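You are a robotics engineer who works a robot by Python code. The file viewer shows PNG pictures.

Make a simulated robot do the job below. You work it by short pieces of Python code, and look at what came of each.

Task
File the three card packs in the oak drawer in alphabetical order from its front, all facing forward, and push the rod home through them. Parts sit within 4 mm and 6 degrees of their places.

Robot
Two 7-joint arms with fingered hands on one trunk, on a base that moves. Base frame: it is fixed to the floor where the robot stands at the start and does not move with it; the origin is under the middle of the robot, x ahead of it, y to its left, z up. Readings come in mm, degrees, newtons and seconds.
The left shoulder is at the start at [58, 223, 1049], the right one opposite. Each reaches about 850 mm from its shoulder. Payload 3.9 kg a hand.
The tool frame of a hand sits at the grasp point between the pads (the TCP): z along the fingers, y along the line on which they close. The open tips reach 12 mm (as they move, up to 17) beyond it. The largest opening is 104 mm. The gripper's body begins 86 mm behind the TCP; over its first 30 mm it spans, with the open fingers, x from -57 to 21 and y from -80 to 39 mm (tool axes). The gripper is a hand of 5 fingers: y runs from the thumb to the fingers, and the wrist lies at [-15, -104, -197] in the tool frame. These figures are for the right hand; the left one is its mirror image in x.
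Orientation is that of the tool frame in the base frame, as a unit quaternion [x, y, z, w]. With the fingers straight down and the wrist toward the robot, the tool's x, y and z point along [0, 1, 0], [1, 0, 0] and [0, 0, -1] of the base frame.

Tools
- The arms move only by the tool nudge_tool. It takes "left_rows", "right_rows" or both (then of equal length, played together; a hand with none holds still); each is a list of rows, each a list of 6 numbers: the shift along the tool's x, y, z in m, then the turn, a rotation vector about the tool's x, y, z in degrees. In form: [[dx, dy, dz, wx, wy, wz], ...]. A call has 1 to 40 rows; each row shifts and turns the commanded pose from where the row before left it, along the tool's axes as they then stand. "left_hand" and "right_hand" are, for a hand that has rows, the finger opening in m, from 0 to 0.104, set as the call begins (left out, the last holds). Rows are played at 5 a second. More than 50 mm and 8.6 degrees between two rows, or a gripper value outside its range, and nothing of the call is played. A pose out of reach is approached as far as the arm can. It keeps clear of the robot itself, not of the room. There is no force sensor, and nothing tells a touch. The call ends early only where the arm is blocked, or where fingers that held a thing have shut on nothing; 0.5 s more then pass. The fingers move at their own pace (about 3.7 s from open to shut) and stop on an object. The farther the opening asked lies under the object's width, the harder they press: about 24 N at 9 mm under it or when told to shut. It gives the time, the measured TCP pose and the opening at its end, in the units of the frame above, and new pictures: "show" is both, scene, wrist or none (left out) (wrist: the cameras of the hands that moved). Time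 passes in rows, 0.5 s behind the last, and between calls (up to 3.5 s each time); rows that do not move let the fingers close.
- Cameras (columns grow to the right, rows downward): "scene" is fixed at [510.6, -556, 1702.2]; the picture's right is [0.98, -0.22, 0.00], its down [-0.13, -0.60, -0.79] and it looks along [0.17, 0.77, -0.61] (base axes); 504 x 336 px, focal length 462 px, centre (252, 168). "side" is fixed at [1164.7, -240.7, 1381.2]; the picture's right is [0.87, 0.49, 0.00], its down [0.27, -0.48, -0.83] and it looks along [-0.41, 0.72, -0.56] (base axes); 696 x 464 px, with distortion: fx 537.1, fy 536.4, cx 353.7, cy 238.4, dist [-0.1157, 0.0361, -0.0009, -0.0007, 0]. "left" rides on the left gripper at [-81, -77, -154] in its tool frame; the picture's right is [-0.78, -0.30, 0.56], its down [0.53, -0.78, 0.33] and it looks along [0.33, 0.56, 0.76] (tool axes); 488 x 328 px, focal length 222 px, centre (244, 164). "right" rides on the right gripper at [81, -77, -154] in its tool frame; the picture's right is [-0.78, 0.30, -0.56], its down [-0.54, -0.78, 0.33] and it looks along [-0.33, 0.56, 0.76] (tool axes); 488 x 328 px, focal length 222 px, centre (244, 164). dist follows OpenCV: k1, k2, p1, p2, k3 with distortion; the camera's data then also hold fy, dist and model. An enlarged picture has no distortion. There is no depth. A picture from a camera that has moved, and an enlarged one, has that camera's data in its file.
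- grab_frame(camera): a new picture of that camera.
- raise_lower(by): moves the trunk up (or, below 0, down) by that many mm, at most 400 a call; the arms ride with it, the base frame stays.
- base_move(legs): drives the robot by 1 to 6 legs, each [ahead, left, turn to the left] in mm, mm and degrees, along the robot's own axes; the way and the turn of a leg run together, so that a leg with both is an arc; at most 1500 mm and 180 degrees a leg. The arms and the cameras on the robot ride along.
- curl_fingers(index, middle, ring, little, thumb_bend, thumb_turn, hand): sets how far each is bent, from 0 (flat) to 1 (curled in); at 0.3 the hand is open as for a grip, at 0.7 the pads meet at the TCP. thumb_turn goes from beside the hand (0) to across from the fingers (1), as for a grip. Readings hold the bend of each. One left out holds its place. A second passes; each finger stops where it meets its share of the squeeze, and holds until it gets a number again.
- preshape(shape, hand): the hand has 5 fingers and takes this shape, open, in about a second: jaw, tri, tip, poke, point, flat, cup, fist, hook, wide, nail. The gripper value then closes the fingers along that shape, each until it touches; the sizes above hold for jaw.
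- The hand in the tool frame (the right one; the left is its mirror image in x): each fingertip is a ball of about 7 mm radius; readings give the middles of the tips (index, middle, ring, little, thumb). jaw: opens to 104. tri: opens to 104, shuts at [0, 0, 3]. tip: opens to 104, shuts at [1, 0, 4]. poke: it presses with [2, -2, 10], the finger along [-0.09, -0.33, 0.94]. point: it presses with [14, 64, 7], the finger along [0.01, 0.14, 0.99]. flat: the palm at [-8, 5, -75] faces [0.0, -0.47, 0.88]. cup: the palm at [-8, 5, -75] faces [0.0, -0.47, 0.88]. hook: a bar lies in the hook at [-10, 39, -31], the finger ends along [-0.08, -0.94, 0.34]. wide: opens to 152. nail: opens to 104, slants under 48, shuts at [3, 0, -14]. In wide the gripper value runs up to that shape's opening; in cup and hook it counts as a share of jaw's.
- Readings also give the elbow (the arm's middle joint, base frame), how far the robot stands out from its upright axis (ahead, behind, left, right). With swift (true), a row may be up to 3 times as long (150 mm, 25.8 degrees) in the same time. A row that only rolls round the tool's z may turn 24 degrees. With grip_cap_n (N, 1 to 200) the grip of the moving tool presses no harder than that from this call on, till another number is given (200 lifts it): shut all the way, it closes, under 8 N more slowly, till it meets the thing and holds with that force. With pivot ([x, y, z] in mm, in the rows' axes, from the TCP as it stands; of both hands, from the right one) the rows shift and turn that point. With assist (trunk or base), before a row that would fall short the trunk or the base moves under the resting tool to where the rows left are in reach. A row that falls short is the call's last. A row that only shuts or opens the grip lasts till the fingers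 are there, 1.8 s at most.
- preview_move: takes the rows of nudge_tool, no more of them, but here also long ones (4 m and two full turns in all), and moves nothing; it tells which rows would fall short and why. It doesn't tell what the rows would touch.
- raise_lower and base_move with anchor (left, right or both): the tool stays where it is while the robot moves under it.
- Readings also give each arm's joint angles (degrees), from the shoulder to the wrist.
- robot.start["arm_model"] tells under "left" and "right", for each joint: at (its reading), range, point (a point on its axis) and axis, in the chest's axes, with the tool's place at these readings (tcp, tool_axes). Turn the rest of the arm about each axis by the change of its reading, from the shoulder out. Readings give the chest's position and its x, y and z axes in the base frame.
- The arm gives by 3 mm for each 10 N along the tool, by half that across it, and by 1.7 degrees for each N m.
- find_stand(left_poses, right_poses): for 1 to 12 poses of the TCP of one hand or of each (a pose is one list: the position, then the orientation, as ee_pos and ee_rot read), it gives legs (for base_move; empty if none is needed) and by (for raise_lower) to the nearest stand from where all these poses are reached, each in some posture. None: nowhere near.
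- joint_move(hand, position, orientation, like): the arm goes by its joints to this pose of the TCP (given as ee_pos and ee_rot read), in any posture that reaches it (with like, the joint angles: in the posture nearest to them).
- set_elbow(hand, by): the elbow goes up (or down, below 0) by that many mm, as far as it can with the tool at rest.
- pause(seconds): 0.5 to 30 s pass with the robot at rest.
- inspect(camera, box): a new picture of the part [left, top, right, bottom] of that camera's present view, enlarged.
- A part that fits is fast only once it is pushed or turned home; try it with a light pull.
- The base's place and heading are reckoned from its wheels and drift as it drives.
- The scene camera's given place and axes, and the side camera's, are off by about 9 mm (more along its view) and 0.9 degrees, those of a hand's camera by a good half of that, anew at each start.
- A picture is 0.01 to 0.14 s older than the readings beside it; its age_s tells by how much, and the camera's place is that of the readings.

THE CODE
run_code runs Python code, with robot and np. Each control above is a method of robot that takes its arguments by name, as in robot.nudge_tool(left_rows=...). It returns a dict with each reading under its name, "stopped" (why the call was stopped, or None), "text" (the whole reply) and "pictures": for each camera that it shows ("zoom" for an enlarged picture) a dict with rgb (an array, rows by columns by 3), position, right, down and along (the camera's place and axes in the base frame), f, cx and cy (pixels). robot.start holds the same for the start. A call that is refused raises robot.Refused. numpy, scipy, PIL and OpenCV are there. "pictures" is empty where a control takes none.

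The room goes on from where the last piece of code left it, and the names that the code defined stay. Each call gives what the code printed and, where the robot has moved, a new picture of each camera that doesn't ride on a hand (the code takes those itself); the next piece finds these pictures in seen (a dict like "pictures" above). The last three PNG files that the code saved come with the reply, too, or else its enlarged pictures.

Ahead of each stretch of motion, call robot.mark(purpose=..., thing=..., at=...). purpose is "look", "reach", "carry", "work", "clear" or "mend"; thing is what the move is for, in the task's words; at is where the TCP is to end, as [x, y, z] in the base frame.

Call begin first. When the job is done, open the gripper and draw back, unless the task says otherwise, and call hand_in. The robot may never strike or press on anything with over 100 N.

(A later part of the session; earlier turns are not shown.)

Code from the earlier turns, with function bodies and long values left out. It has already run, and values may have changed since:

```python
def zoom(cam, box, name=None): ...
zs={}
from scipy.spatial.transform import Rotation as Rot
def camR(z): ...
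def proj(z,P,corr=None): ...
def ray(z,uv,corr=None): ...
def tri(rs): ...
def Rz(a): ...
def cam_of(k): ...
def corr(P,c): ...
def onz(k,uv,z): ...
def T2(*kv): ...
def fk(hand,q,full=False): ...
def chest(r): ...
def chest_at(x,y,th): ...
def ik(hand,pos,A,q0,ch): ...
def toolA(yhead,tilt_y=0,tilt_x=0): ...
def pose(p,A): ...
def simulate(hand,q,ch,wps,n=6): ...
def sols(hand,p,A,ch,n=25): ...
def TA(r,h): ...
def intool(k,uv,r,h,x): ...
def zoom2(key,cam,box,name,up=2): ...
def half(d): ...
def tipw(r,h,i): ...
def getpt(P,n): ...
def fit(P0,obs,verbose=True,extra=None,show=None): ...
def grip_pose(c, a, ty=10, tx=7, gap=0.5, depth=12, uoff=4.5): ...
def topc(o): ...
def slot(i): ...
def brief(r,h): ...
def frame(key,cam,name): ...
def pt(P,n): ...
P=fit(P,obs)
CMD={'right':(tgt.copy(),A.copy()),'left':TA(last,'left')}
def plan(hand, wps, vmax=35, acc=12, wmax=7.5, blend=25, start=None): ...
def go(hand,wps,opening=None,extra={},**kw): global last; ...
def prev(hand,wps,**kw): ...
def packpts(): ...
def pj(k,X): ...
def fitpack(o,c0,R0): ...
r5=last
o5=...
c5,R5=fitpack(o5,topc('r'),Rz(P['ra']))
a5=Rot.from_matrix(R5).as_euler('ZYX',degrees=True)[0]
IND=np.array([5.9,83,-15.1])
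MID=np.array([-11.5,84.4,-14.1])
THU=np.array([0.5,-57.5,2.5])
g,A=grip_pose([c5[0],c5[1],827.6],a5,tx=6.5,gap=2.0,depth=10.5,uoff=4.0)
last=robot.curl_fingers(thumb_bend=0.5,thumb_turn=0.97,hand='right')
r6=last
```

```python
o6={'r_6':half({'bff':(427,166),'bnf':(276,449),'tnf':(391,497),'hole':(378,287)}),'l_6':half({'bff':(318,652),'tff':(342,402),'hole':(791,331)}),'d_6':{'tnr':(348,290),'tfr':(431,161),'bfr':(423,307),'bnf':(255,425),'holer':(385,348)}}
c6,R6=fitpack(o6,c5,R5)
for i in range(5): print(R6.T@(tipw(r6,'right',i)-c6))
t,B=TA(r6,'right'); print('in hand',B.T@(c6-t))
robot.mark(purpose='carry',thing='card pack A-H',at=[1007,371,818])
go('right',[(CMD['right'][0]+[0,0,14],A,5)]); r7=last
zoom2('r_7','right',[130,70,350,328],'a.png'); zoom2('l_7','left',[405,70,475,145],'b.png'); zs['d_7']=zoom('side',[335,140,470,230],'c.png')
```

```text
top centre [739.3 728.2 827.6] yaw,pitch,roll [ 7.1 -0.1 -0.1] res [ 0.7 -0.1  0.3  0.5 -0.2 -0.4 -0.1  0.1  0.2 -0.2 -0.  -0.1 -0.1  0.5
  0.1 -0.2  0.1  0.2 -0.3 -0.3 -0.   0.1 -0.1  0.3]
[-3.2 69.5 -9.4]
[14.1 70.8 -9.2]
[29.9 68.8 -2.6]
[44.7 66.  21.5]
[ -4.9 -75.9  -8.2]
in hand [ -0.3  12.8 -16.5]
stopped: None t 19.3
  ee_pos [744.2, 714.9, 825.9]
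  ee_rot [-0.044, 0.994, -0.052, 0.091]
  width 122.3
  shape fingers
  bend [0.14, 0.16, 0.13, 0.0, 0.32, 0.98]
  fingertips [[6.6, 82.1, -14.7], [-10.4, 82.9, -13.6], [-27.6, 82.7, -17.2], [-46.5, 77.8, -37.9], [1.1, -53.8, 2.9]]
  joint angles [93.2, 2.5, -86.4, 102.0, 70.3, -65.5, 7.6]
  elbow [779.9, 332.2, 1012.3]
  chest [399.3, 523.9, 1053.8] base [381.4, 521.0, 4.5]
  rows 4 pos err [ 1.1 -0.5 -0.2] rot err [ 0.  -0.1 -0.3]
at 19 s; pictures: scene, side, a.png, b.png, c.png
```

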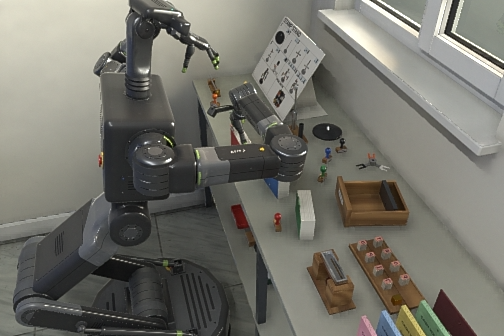

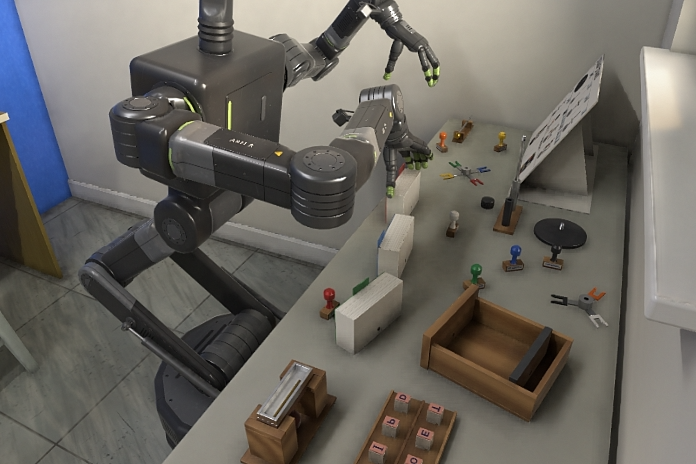

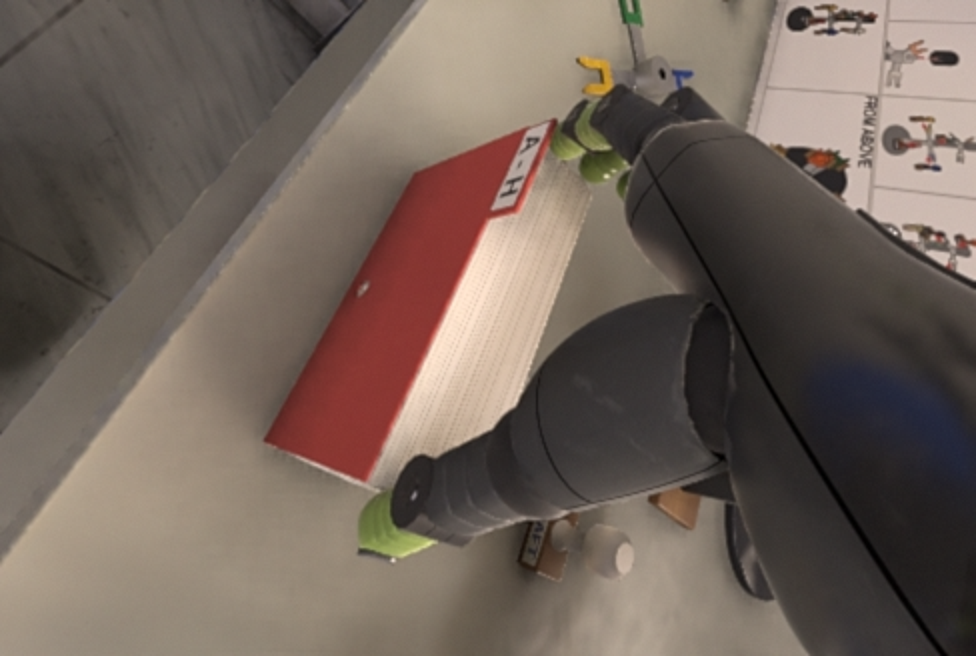

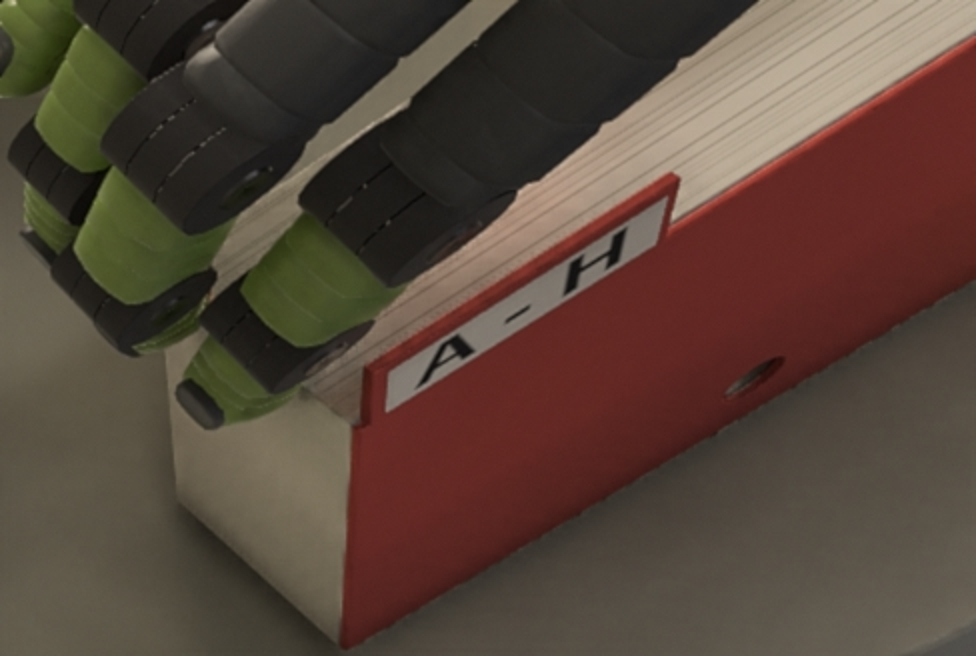

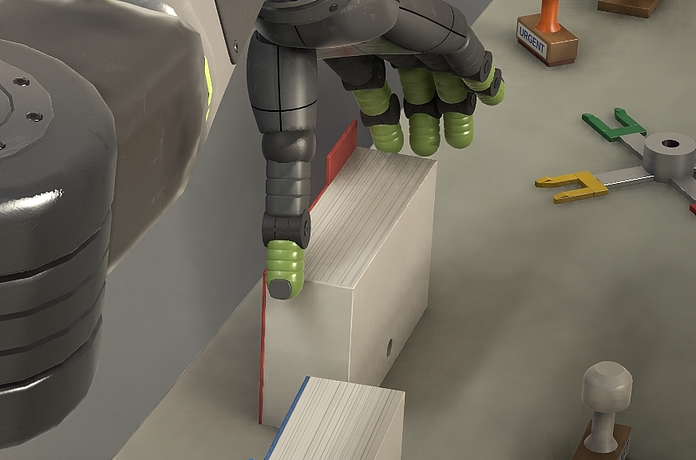

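```python
o7={'r_7':half({'bff':(415,172),'bnf':(263,440),'tnf':(365,482),'hole':(363,289)}),'l_7':half({'bff':(344,651),'tff':(360,436),'hole':(754,378)}),'d_7':{'tnr':(353,289),'tfr':(436,160),'bfr':(428,305),'bnf':(259,423),'holer':(389,347)}}
c7,R7=fitpack(o7,c5,R5); a7=Rot.from_matrix(R7).as_euler('ZYX',degrees=True)[0]
for i in range(5): print(R7.T@(tipw(r7,'right',i)-c7))
ch=chest(last)
for ty in (0,12,20):
    print(ty, toolA(0,ty)[:,2])
    wp=[(c7+[0,0,30],toolA(a7,ty)),(c7+[0,0,-3],toolA(a7,ty))]
    for i,o in enumerate('rgb'):
        if i: wp.append((topc(o),toolA(P[o+'a'],ty)))
        wp+=[(slot(i)+[0,0,105],toolA(-10,ty)),(slot(i)+[0,0,5],toolA(-10,ty))]
    simulate('right',last['right_joint angles'],ch,wp)
for ty in (0,12,20):
    prev('right',[(CMD['right'][0]+[0,0,30],CMD['right'][1]),(c7+[0,0,32],toolA(a7,ty)),(c7+[0,0,-3],toolA(a7,ty)),(c7+[0,0,105],toolA(a7,ty)),(slot(0)+[0,0,100],toolA(-10,ty)),(slot(0),toolA(-10,ty))],vmax=48,wmax=8.4)
```

```text
top centre [740.6 729.6 827.8] yaw,pitch,roll [ 6.6 -0.3  0.1] res [-0.3 -0.4  0.9  0.1  0.4 -1.3  0.1 -1.   0.3 -0.7  0.4 -0.7 -0.2 -0.1
 -0.8 -0.1  0.1  0.1 -0.1  0.1 -0.2  0.4  0.1  0.3]
[-4.1 68.4  2.1]
[12.8 68.8  3.8]
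[29.2 68.7 10.3]
[44.1 66.  34.4]
[ -0.7 -68.7   1.2]
0 [ 0.  0. -1.]
   right [740.6 729.6 857.8] [  90.  -15.  -82.   99.   44. -112.   99.] err 0.0 elbow [753. 429. 995.]
   right [740.6 729.6 824.8] [  87.  -14.  -86.   99.   42. -109.  100.] err 0.0 elbow [752. 425. 979.]
   right [1006.5  383.1  938.7] [ 96.  36. -69.  93.  53. -94.  63.] err 0.0 elbow [ 744.  147. 1038.]
   right [1006.5  383.1  838.7] [ 86.  38. -73.  95.  46. -86.  68.] err 0.0 elbow [734. 138. 991.]
   right [851.4 353.3 827.5] [ 81.  53. -73. 131.  45. -98.  86.] err 0.0 elbow [676.  68. 984.]
   right [1046.7  375.9  938.7] [ 97.  33. -69.  83.  53. -90.  57.] err 0.0 elbow [ 752.  163. 1041.]
   right [1046.7  375.9  838.7] [ 87.  35. -73.  85.  46. -81.  62.] err 0.0 elbow [743. 154. 993.]
   right [811.2 540.4 827.5] [  83.   23.  -79.  125.   42. -101.   85.] err 0.0 elbow [760. 213. 964.]
   right [1086.9  368.7  938.7] [ 98.  29. -69.  70.  52. -85.  51.] err 0.0 elbow [ 762.  185. 1044.]
   right [1086.9  368.7  838.7] [ 88.  30. -72.  73.  47. -77.  56.] err 0.0 elbow [754. 176. 996.]
12 [ 0.   0.2 -1. ]
   right [740.6 729.6 857.8] [  84.   -9.  -79.  107.   38. -107.  102.] err 0.0 elbow [758. 395. 962.]
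   right [740.6 729.6 824.8] [  81.   -8.  -83.  107.   35. -104.  103.] err 0.0 elbow [755. 389. 945.]
   right [1006.5  383.1  938.7] [ 89.  41. -60.  97.  55. -88.  66.] err 0.0 elbow [ 727.  123. 1010.]
   right [1006.5  383.1  838.7] [ 79.  42. -64.  99.  47. -78.  69.] err 0.0 elbow [711. 114. 964.]
   right [851.4 353.3 827.5] [ 70.  60. -63. 134.  44. -86.  87.] err 0.0 elbow [635.  39. 968.]
   right [1046.7  375.9  938.7] [ 90.  37. -61.  86.  54. -84.  60.] err 0.0 elbow [ 738.  139. 1014.]
   right [1046.7  375.9  838.7] [ 80.  39. -64.  88.  48. -74.  63.] err 0.0 elbow [723. 131. 967.]
   right [811.2 540.4 827.5] [ 75.  30. -71. 128.  40. -92.  84.] err 0.0 elbow [735. 176. 932.]
   right [1086.9  368.7  938.7] [ 92.  33. -60.  74.  54. -80.  53.] err 0.0 elbow [ 750.  161. 1018.]
   right [1086.9  368.7  838.7] [ 82.  34. -63.  76.  49. -71.  56.] err 0.0 elbow [737. 153. 970.]
20 [ 0.   0.3 -0.9]
   right [740.6 729.6 857.8] [  79.   -5.  -77.  112.   33. -103.  104.] err 0.0 elbow [755. 373. 935.]
   right [740.6 729.6 824.8] [ 76.  -4. -81. 112.  29. -99. 105.] err 0.0 elbow [750. 365. 919.]
   right [1006.5  383.1  938.7] [ 84.  43. -55.  99.  56. -82.  67.] err 0.0 elbow [714. 109. 991.]
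   right [1006.5  383.1  838.7] [ 73.  45. -58. 100.  48. -72.  70.] err 0.0 elbow [694. 101. 947.]
   right [851.4 353.3 827.5] [ 62.  65. -56. 135.  44. -76.  88.] err 0.0 elbow [605.  23. 962.]
   right [1046.7  375.9  938.7] [ 86.  40. -55.  88.  56. -79.  61.] err 0.0 elbow [727. 126. 995.]
   right [1046.7  375.9  838.7] [ 75.  41. -58.  90.  50. -69.  63.] err 0.0 elbow [709. 118. 951.]
   right [811.2 540.4 827.5] [ 69.  34. -66. 130.  40. -85.  83.] err 0.0 elbow [714. 154. 911.]
   right [1086.9  368.7  938.7] [ 87.  35. -55.  77.  56. -76.  54.] err 0.0 elbow [ 741.  148. 1000.]
   right [1086.9  368.7  838.7] [ 77.  37. -57.  78.  51. -66.  56.] err 0.0 elbow [725. 141. 953.]
30 rows: every row is in reach
right fingertips at the last pose, as now bent (base frame): [[1089.0, 375.0, 848.0], [1086.0, 358.0, 847.0], [1083.0, 341.0, 851.0], [1075.0, 324.0, 872.0], [953.0, 394.0, 831.0]]
30 rows: every row is in reach
right fingertips at the last pose, as now bent (base frame): [[1088.0, 372.0, 848.0], [1086.0, 355.0, 844.0], [1083.0, 338.0, 844.0], [1074.0, 317.0, 861.0], [953.0, 394.0, 831.0]]
30 rows: every row is in reach
right fingertips at the last pose, as now bent (base frame): [[1088.0, 370.0, 849.0], [1085.0, 354.0, 842.0], [1082.0, 337.0, 840.0], [1073.0, 314.0, 853.0], [953.0, 395.0, 831.0]]
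at 19 s; pictures: scene, side
```

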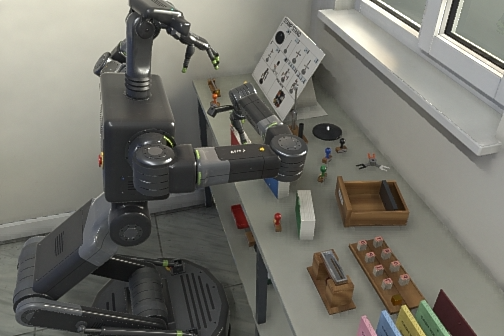

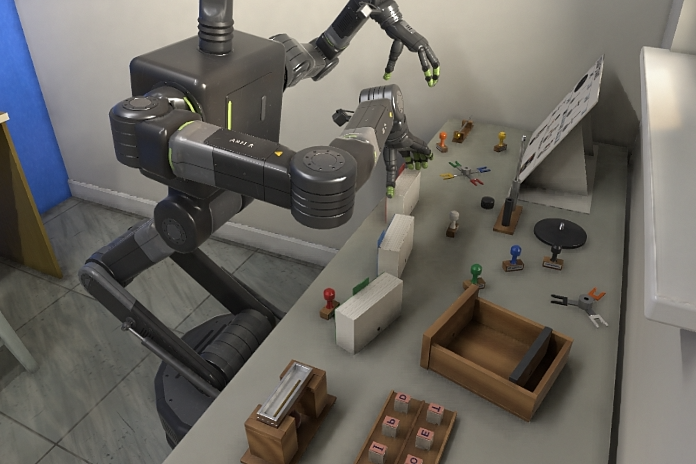

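```python
TY=10
Ag=toolA(a7,TY,1.0)
robot.mark(purpose='mend',thing='card pack A-H',at=(c7+[0,0,-4]).round().tolist())
wps=[(CMD['right'][0]+[0,1,6],CMD['right'][1],3),(CMD['right'][0]+[0,2,32],CMD['right'][1],20),(c7+[0,0,38],Ag)]
try:
    go('right',wps,opening=0.15,blend=[2,8],wmax=8.2)
    last=robot.preshape(shape='tri',hand='right'); brief(last,'right'); r8=last
    zoom2('r_8','right',[110,60,350,328],'a.png'); zs['d_8']=zoom('side',[335,120,480,230],'c.png')
except robot.Refused as e: print('refused',e)
```

```text
stopped: None t 23.0
  ee_pos [740.9, 729.0, 865.3]
  ee_rot [0.662, 0.744, 0.05, -0.069]
  width 151.6
  shape wide
  bend [0.15, 0.16, 0.14, 0.01, 0.0, 1.0]
  fingertips [[5.8, 82.3, -14.5], [-11.1, 82.0, -12.4], [-27.9, 82.0, -15.7], [-45.3, 77.5, -37.0], [-0.2, -82.3, -15.0]]
  joint angles [99.7, -7.8, -88.4, 105.9, 53.3, -96.1, 112.2]
  elbow [770.2, 390.3, 1048.9]
  chest [398.2, 524.5, 1056.0] base [381.4, 521.0, 4.5]
  rows 17 pos err [ 0.3 -0.6 -0.5] rot err [-0.3 -0.  -0. ]
stopped: None t 23.9
  ee_pos [740.8, 728.8, 865.2]
  ee_rot [0.661, 0.745, 0.052, -0.07]
  width 103.0
  shape tri
  bend [0.32, 0.29, 0.92, 0.92, 0.3, 0.97]
  fingertips [[8.7, 55.8, 4.8], [-9.3, 60.3, 4.0], [-24.8, -6.1, -49.4], [-37.5, -8.5, -56.0], [0.6, -59.4, 0.9]]
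  joint angles [99.6, -7.8, -88.4, 105.9, 53.3, -96.1, 112.1]
  elbow [770.2, 390.3, 1048.9]
  chest [398.1, 524.4, 1056.0] base [381.4, 521.0, 4.5]
at 24 s; pictures: scene, side, a.png, c.png
```

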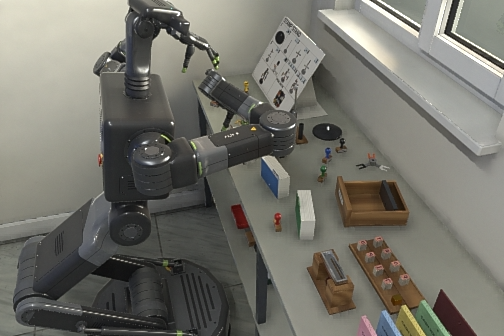

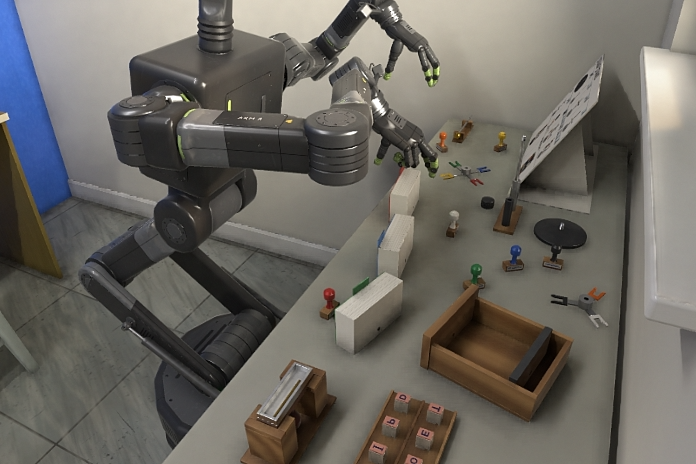

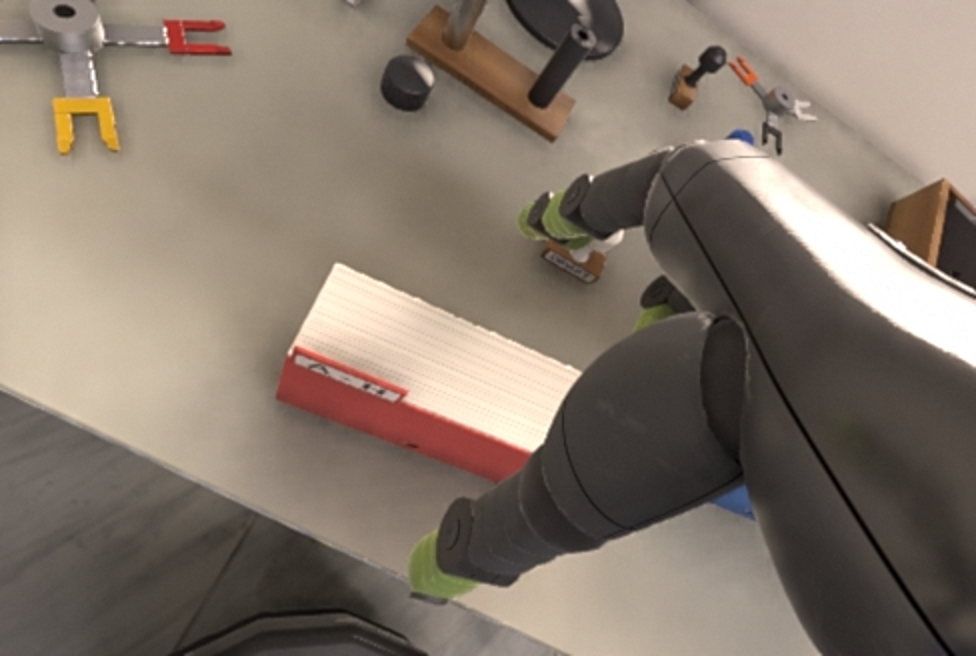

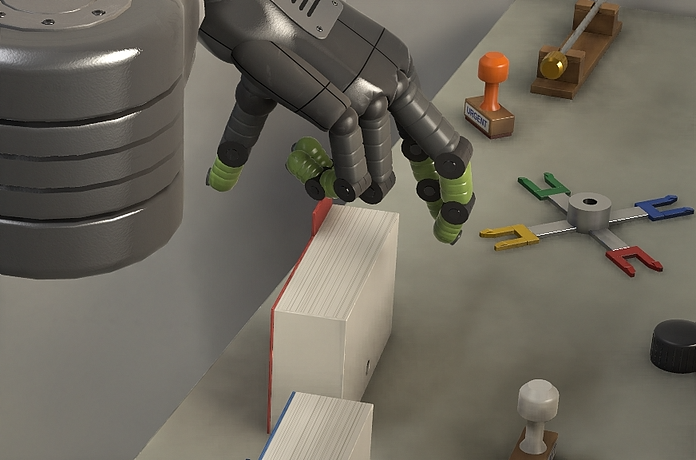

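```python
o8={'r_8':half({'tfr':(336,263),'bff':(276,398),'hole':(412,446)}),'d_8':{'tnr':(346,321),'tfr':(399,213),'tnf':(272,310),'bnf':(267,432),'holer':(368,367)}}
c8,R8=fitpack(o8,c7,R7); a8=Rot.from_matrix(R8).as_euler('ZYX',degrees=True)[0]
for n,uv,x in [('litPIP',(345,190),-48),('litDIP',(314,189),-47),('ringPIP',(371,193),-33)]: print(n,intool('d_8',uv,r8,'right',x))
zoom2('l_8','left',[380,60,488,150],'a.png'); zs['d_8b']=zoom('side',[355,158,455,226],'b.png')
```

```text
top centre [743.6 732.7 827.1] yaw,pitch,roll [10.7  0.3  0.2] res [ 0.8 -0.1 -0.   0.4 -0.7 -1.2  0.2 -0.2 -0.1  0.2 -0.2 -0.3  0.2  0.3
 -0.4 -0. ]
litPIP [-48.   21.5 -41.6]
litDIP [-47.    5.2 -38.2]
ringPIP [-33.   30.4 -31.2]
at 24 s; pictures: a.png, b.png
```

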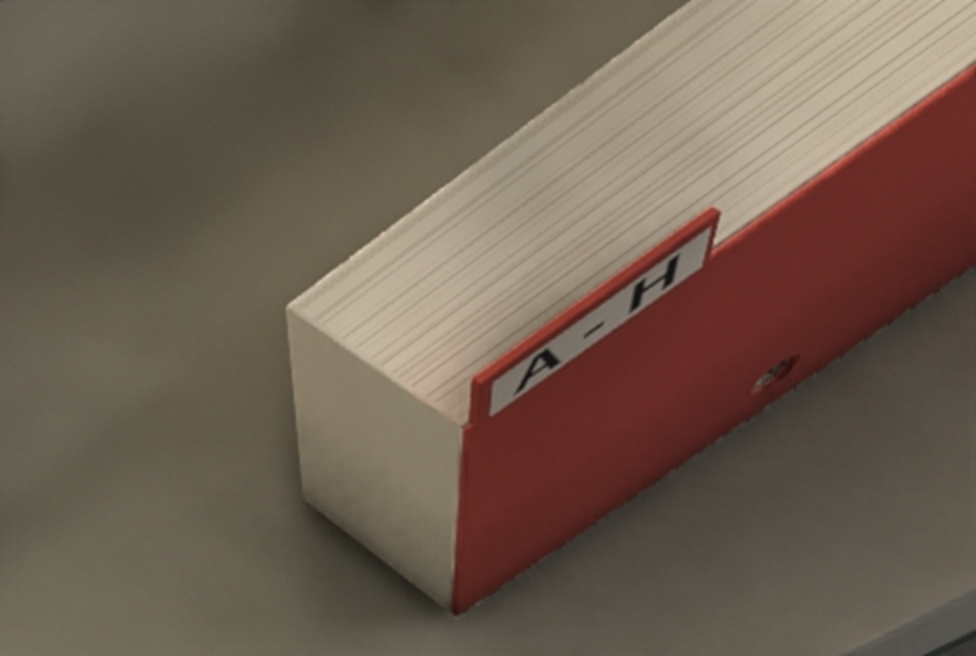

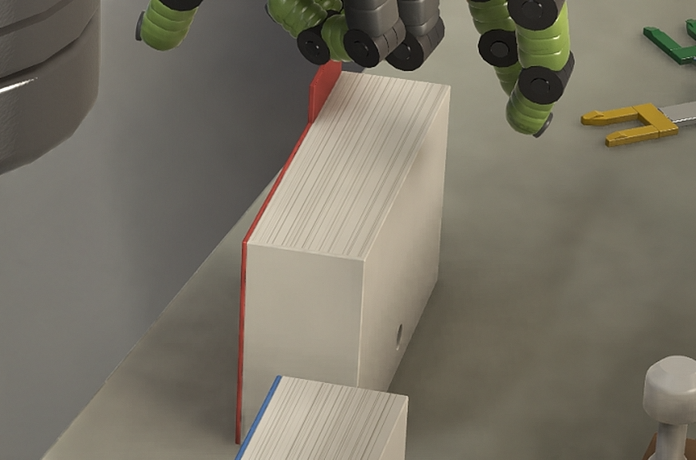

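```python
o8['l_8']=half({'tfr':(286,306),'bfr':(304,496),'bff':(457,615),'tff':(469,434),'hole':(775,377)})
o8['d_8b']={'tnr':(363,260),'tfr':(451,86),'tnf':(242,242),'bnf':(235,443),'holer':(400,336)}
c8,R8=fitpack(o8,c7,R7); a8=Rot.from_matrix(R8).as_euler('ZYX',degrees=True)[0]; c8[2]=827.6
Ag=toolA(a8,TY,1.0)
robot.mark(purpose='reach',thing='card pack A-H',at=c8.round().tolist())
go('right',[(c8+[0,0,0],Ag,6)],opening=0.054); r9=last
for i in range(5): print(Rz(a8).T@(tipw(r9,'right',i)-c8))
zoom2('r_9','right',[110,60,350,328],'a.png'); zs['d_9']=zoom('side',[355,148,455,226],'c.png')
```

```text
top centre [744.  731.7 827.8] yaw,pitch,roll [10.6  0.3  0.2] res [ 2.1 -0.2  1.   0.3  0.4 -1.2 -0.  -0.2  0.  -0.  -0.4 -0.4 -0.   0.3
 -0.5 -0.1  0.3  0.3  0.   0.6 -0.5  0.4 -0.2 -0.  -0.2  0.2  0.3  0.2
 -0.2 -0.2  0.1  0.1  0.2 -0.1 -0.5 -0. ]
stopped: None t 25.7
  ee_pos [744.0, 730.7, 826.4]
  ee_rot [0.637, 0.766, 0.049, -0.071]
  width 53.2
  shape tri
  bend [0.49, 0.49, 0.95, 0.96, 0.5, 1.0]
  fingertips [[9.5, 33.5, 3.8], [-8.5, 34.0, 4.6], [-25.1, -6.8, -55.2], [-35.9, -8.5, -61.9], [0.1, -35.3, 2.7]]
  joint angles [96.1, -6.6, -92.6, 105.6, 48.8, -90.8, 109.6]
  elbow [773.1, 383.8, 1027.1]
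  chest [398.2, 524.4, 1056.0] base [381.4, 521.0, 4.5]
  rows 7 pos err [ 0.  -1.  -1.2] rot err [-0.1 -0.1 -0.1]
[33.3  9.  -3.8]
[33.7 -8.6 -7.7]
[ -6.2 -35.2  49. ]
[ -7.8 -47.   53.8]
[-35.5  -0.5  -3.3]
at 26 s; pictures: scene, side, a.png, c.png
```

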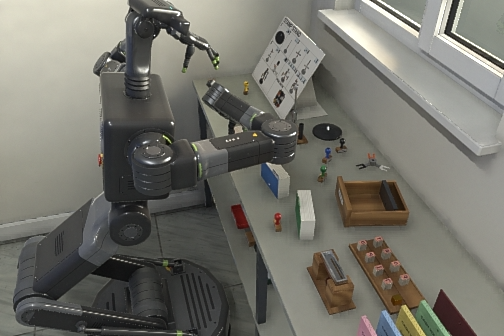

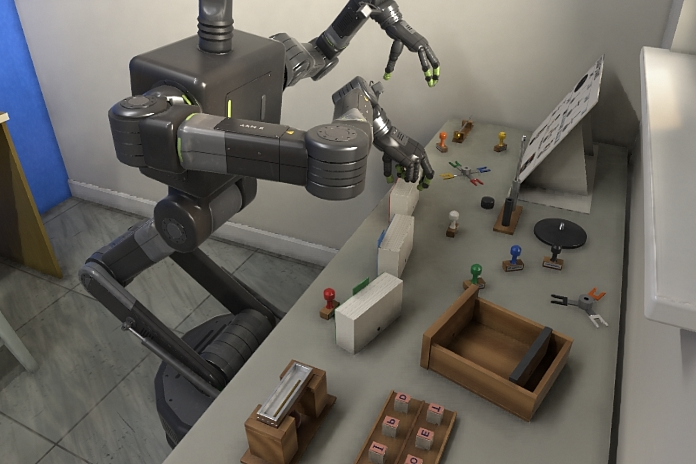

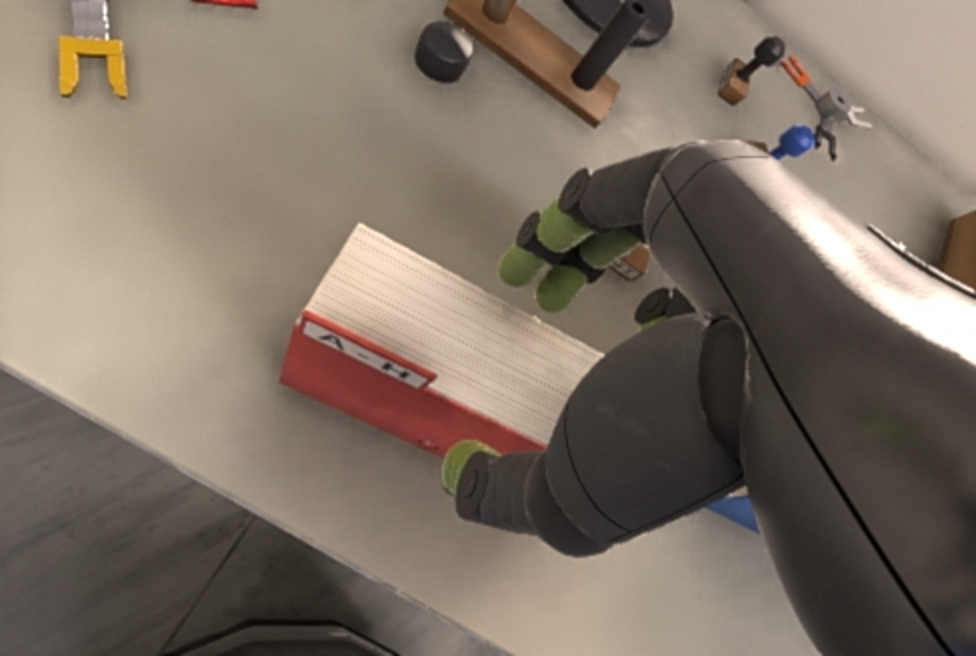

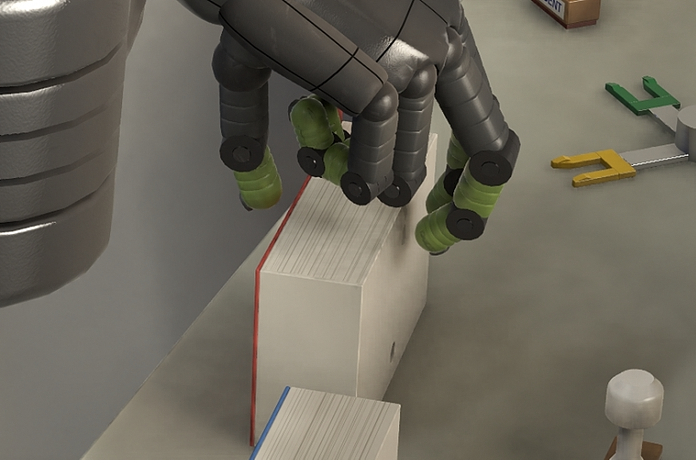

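```python
def go(hand,wps,opening=None,extra={},pre=0,post=0,**kw):
    global last
    if wps: rows,poses=plan(hand,wps,**kw)
    else: rows,poses=[],[CMD[hand]]
    rows=[[0.]*6]*pre+rows+[[0.]*6]*post
    a={hand+'_rows':rows}; a.update(extra)
    if opening is not None: a[hand+'_hand']=opening
    last=robot.nudge_tool(**a); CMD[hand]=poses[-1]
    brief(last,hand); t,B=TA(last,hand)
    print('  rows',len(rows),'pos err',t-poses[-1][0],'rot err',np.degrees(Rot.from_matrix(B@poses[-1][1].T).as_rotvec()))
    if last['stopped']: print(last['text'])
    return last
go('right',[(c8+[0.8,0.3,-3.8],Ag,3)],opening=0.028,post=3); r10=last
for i in (0,1,4): print(Rz(a8).T@(tipw(r10,'right',i)-c8))
robot.mark(purpose='carry',thing='card pack A-H',at=(slot(0)-[0,0,3]).round().tolist())
go('right',[(CMD['right'][0]+[0,0,15],Ag,6)]); r11=last
zoom2('r_11','right',[110,60,350,328],'a.png'); zoom2('l_11','left',[380,50,488,150],'b.png'); zs['d_11']=zoom('side',[355,148,455,226],'c.png')
```

```text
stopped: None t 27.2
  ee_pos [745.7, 732.0, 824.8]
  ee_rot [0.637, 0.766, 0.049, -0.071]
  width 33.1
  shape tri
  bend [0.57, 0.57, 1.0, 1.0, 0.57, 1.0]
  fingertips [[8.6, 24.1, 3.7], [-8.9, 24.2, 4.2], [-25.1, -7.4, -63.6], [-35.6, -7.3, -68.6], [-0.5, -24.8, 2.7]]
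  joint angles [95.8, -6.6, -92.9, 105.4, 48.4, -90.6, 109.7]
  elbow [772.2, 384.1, 1025.5]
  chest [397.7, 524.2, 1056.0] base [381.4, 521.0, 4.5]
  rows 5 pos err [ 0.9 -0.   1. ] rot err [-0.1 -0.1 -0.1]
[25.8  9.1 -5.3]
[25.8 -8.1 -8.8]
[-23.1  -0.1  -5.2]
stopped: None t 28.2
  ee_pos [744.4, 731.1, 837.6]
  ee_rot [0.637, 0.766, 0.049, -0.071]
  width 34.1
  shape tri
  bend [0.57, 0.56, 1.0, 1.0, 0.56, 1.0]
  fingertips [[8.9, 25.2, 3.9], [-7.9, 24.9, 4.2], [-25.1, -4.8, -64.9], [-36.6, -4.8, -69.5], [-0.5, -24.8, 2.7]]
  joint angles [97.6, -6.5, -91.6, 106.0, 50.4, -91.3, 109.6]
  elbow [773.4, 383.4, 1039.1]
  chest [398.4, 524.5, 1055.8] base [381.5, 521.0, 4.5]
  rows 3 pos err [-0.4 -0.9 -1.2] rot err [-0.1 -0.1 -0.1]
at 28 s; pictures: scene, side, a.png, b.png, c.png
```

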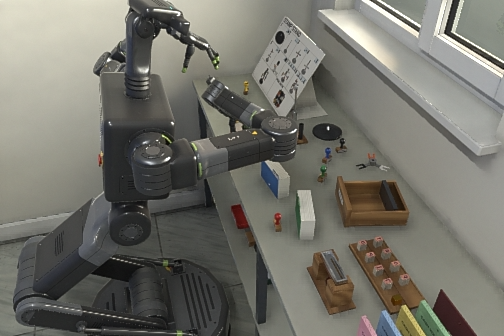

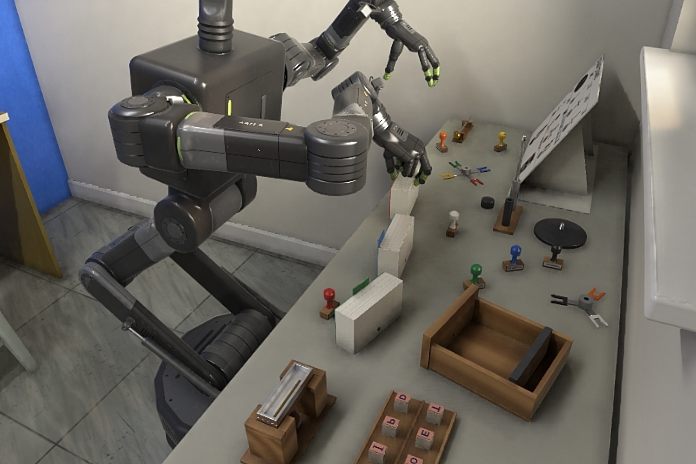

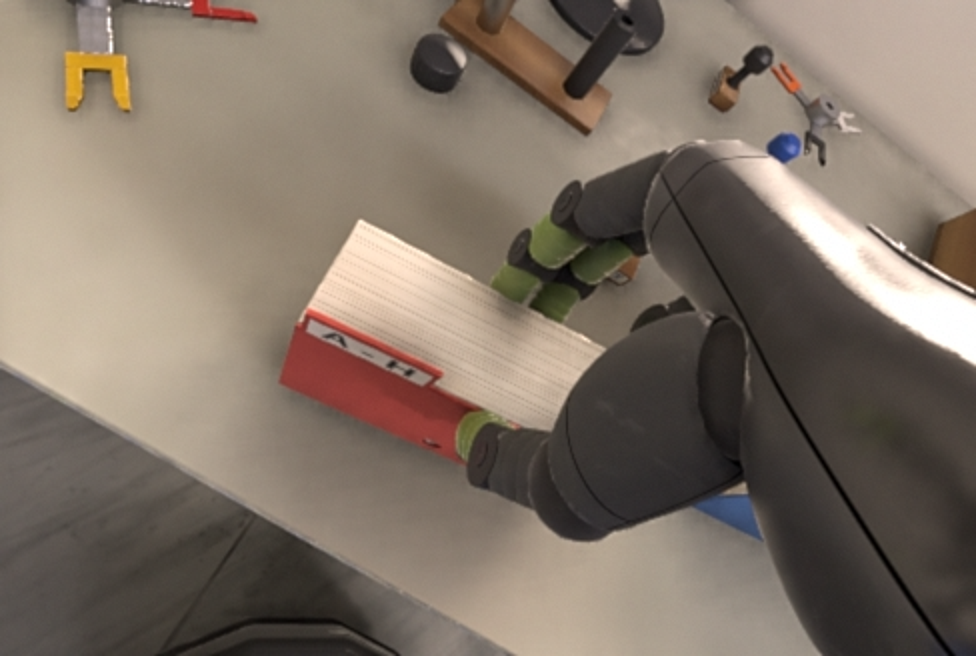

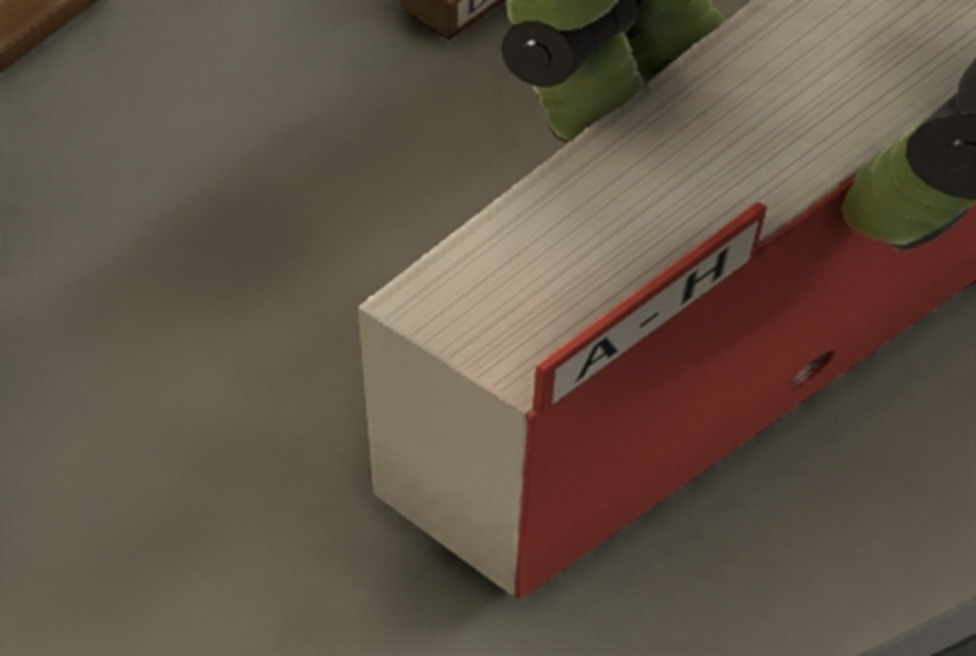

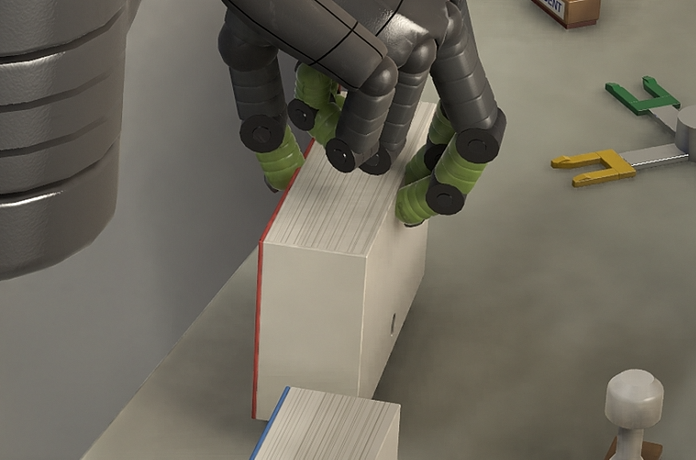

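```python
o11={'r_11':half({'tfr':(359,219),'bff':(279,383),'tff':(296,324),'hole':(432,442)}),'l_11':half({'tfr':(359,306),'bfr':(374,493),'bff':(520,599),'tff':(534,418),'hole':(812,369)}),'d_11':{'tnr':(365,256),'tnf':(259,240),'bnf':(252,418),'holer':(393,323)}}
c11,R11=fitpack(o11,c8,R8)
for i in (0,1,4): print(R11.T@(tipw(r11,'right',i)-c11))
t,B=TA(r11,'right'); INH=(B.T@(c11-t),B.T@R11); print(INH[0])
def tool_for(c,R,inh=None):
    inh=inh or INH; A=R@inh[1].T; return np.array(c)-A@inh[0],A
RD=Rz(P['da'])
def dpos(u,v,w): return np.array([P['dx'],P['dy'],P['z0']])+RD@np.array([u,v,w],float)
def ind(X): return (np.array(X)-[P['dx'],P['dy'],P['z0']])@RD
U0=P['pt']+1.2+P['T']/2
pa,Aa=tool_for(dpos(U0+3,0,P['ph']+9+P['H']),RD)
p0=CMD['right'][0]
wps=[(np.r_[p0[:2]+[15,0],930],Ag),(np.r_[pa[:2],930],Aa),(pa,Aa,14)]
if (R11.T@(tipw(r11,'right',4)-c11))[2]<-3:
    prev('right',wps,vmax=32,acc=8)
    go('right',wps,vmax=32,acc=8,blend=[35,15]); r12=last
    frame('r_12','right','a.png'); zoom2('s_12','scene',[310,140,415,230],'b.png'); zs['d_12']=zoom('side',[395,205,560,375],'c.png')
```

```text
top centre [744.  731.  840.8] yaw,pitch,roll [11.7  0.5  0.4] res [ 0.8  0.   0.1 -0.3  0.6  0.1 -0.2 -0.2  0.3  0.5  0.3  0.  -0.2  0.
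 -0.   0.5  0.1  0.4  0.4 -0.1 -0.1  0.1  0.1 -0.4 -0.2 -0.2]
[25.8  8.9 -5.8]
[25.1 -7.6 -8.8]
[-24.4   0.4  -5.8]
[ 0.6 -0.4 -3.2]
22 rows: every row is in reach
right fingertips at the last pose, as now bent (base frame): [[1036.0, 387.0, 900.0], [1033.0, 371.0, 897.0], [999.0, 349.0, 963.0], [996.0, 336.0, 966.0], [986.0, 388.0, 900.0]]
stopped: None t 33.8
  ee_pos [1010.5, 382.6, 902.2]
  ee_rot [0.77, 0.633, 0.059, -0.053]
  width 33.1
  shape tri
  bend [0.56, 0.56, 1.0, 1.0, 0.58, 1.0]
  fingertips [[8.9, 25.2, 3.9], [-8.9, 24.5, 4.0], [-25.1, -4.8, -64.9], [-36.6, -4.8, -69.5], [-0.8, -25.3, 3.2]]
  joint angles [103.9, 43.3, -87.7, 96.5, 61.6, -74.5, 75.1]
  elbow [720.6, 110.4, 1068.0]
  chest [400.0, 521.4, 1056.8] base [381.4, 521.0, 4.5]
  rows 22 pos err [ 0.3  0.2 -0.7] rot err [-0.3  0.1  0.1]
at 34 s; pictures: scene, side, a.png, b.png, c.png
```

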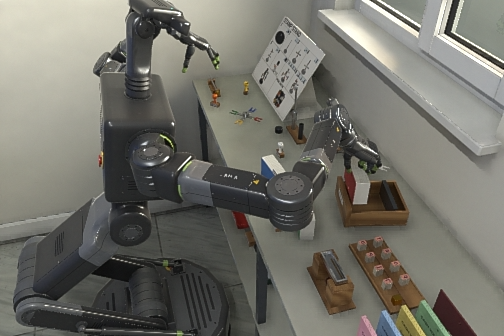

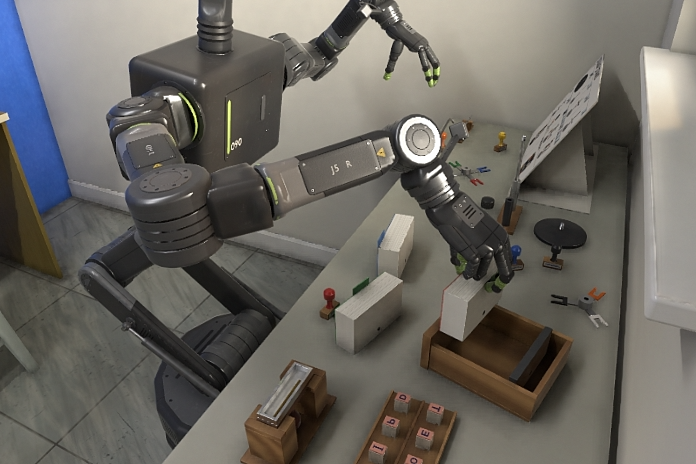

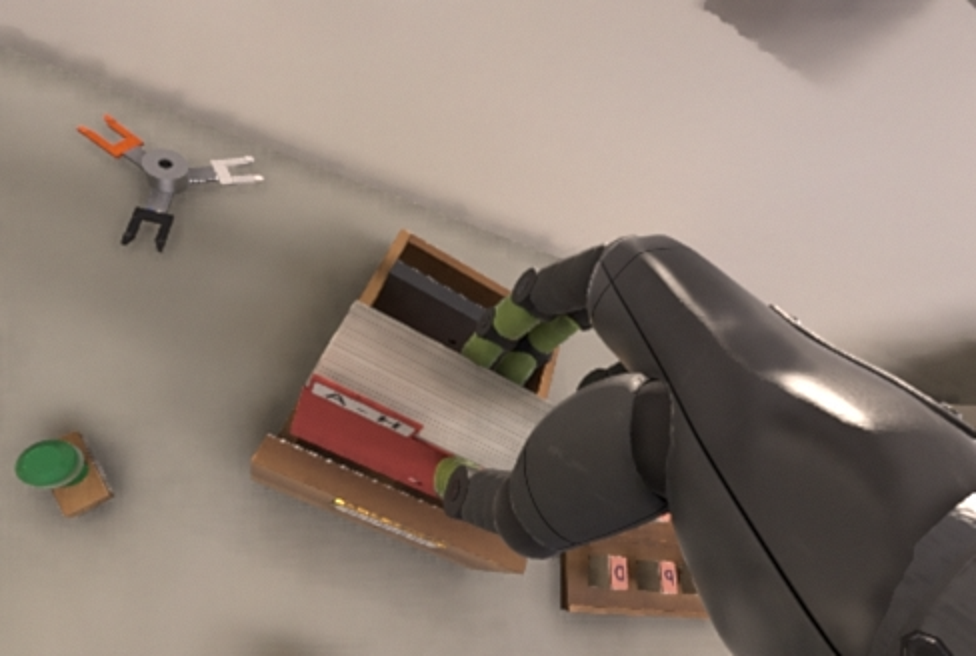

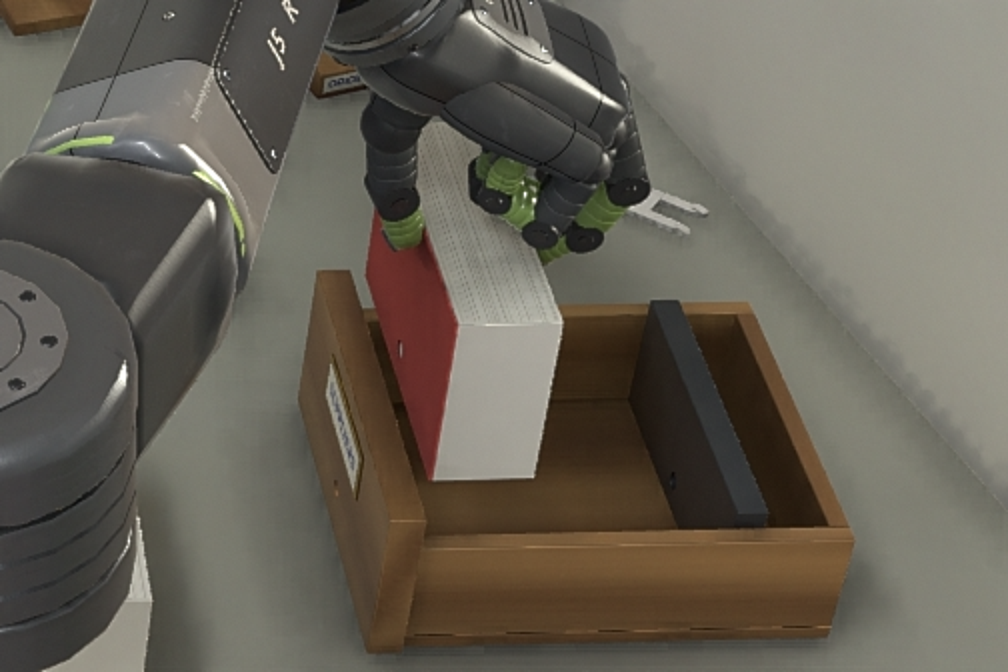

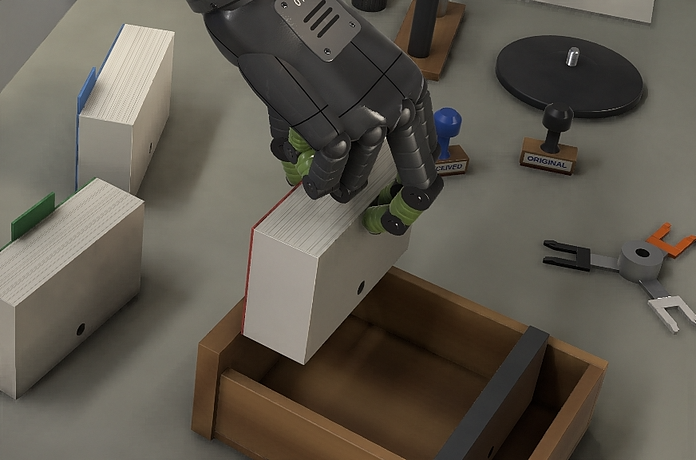

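```python
zoom2('r_12b','right',[115,108,300,295],'a.png'); zoom2('s_12b','scene',[322,165,406,228],'b.png'); zoom2('d_12b','side',[412,272,522,375],'c.png');
```

```text
at 34 s; pictures: a.png, b.png, c.png
```

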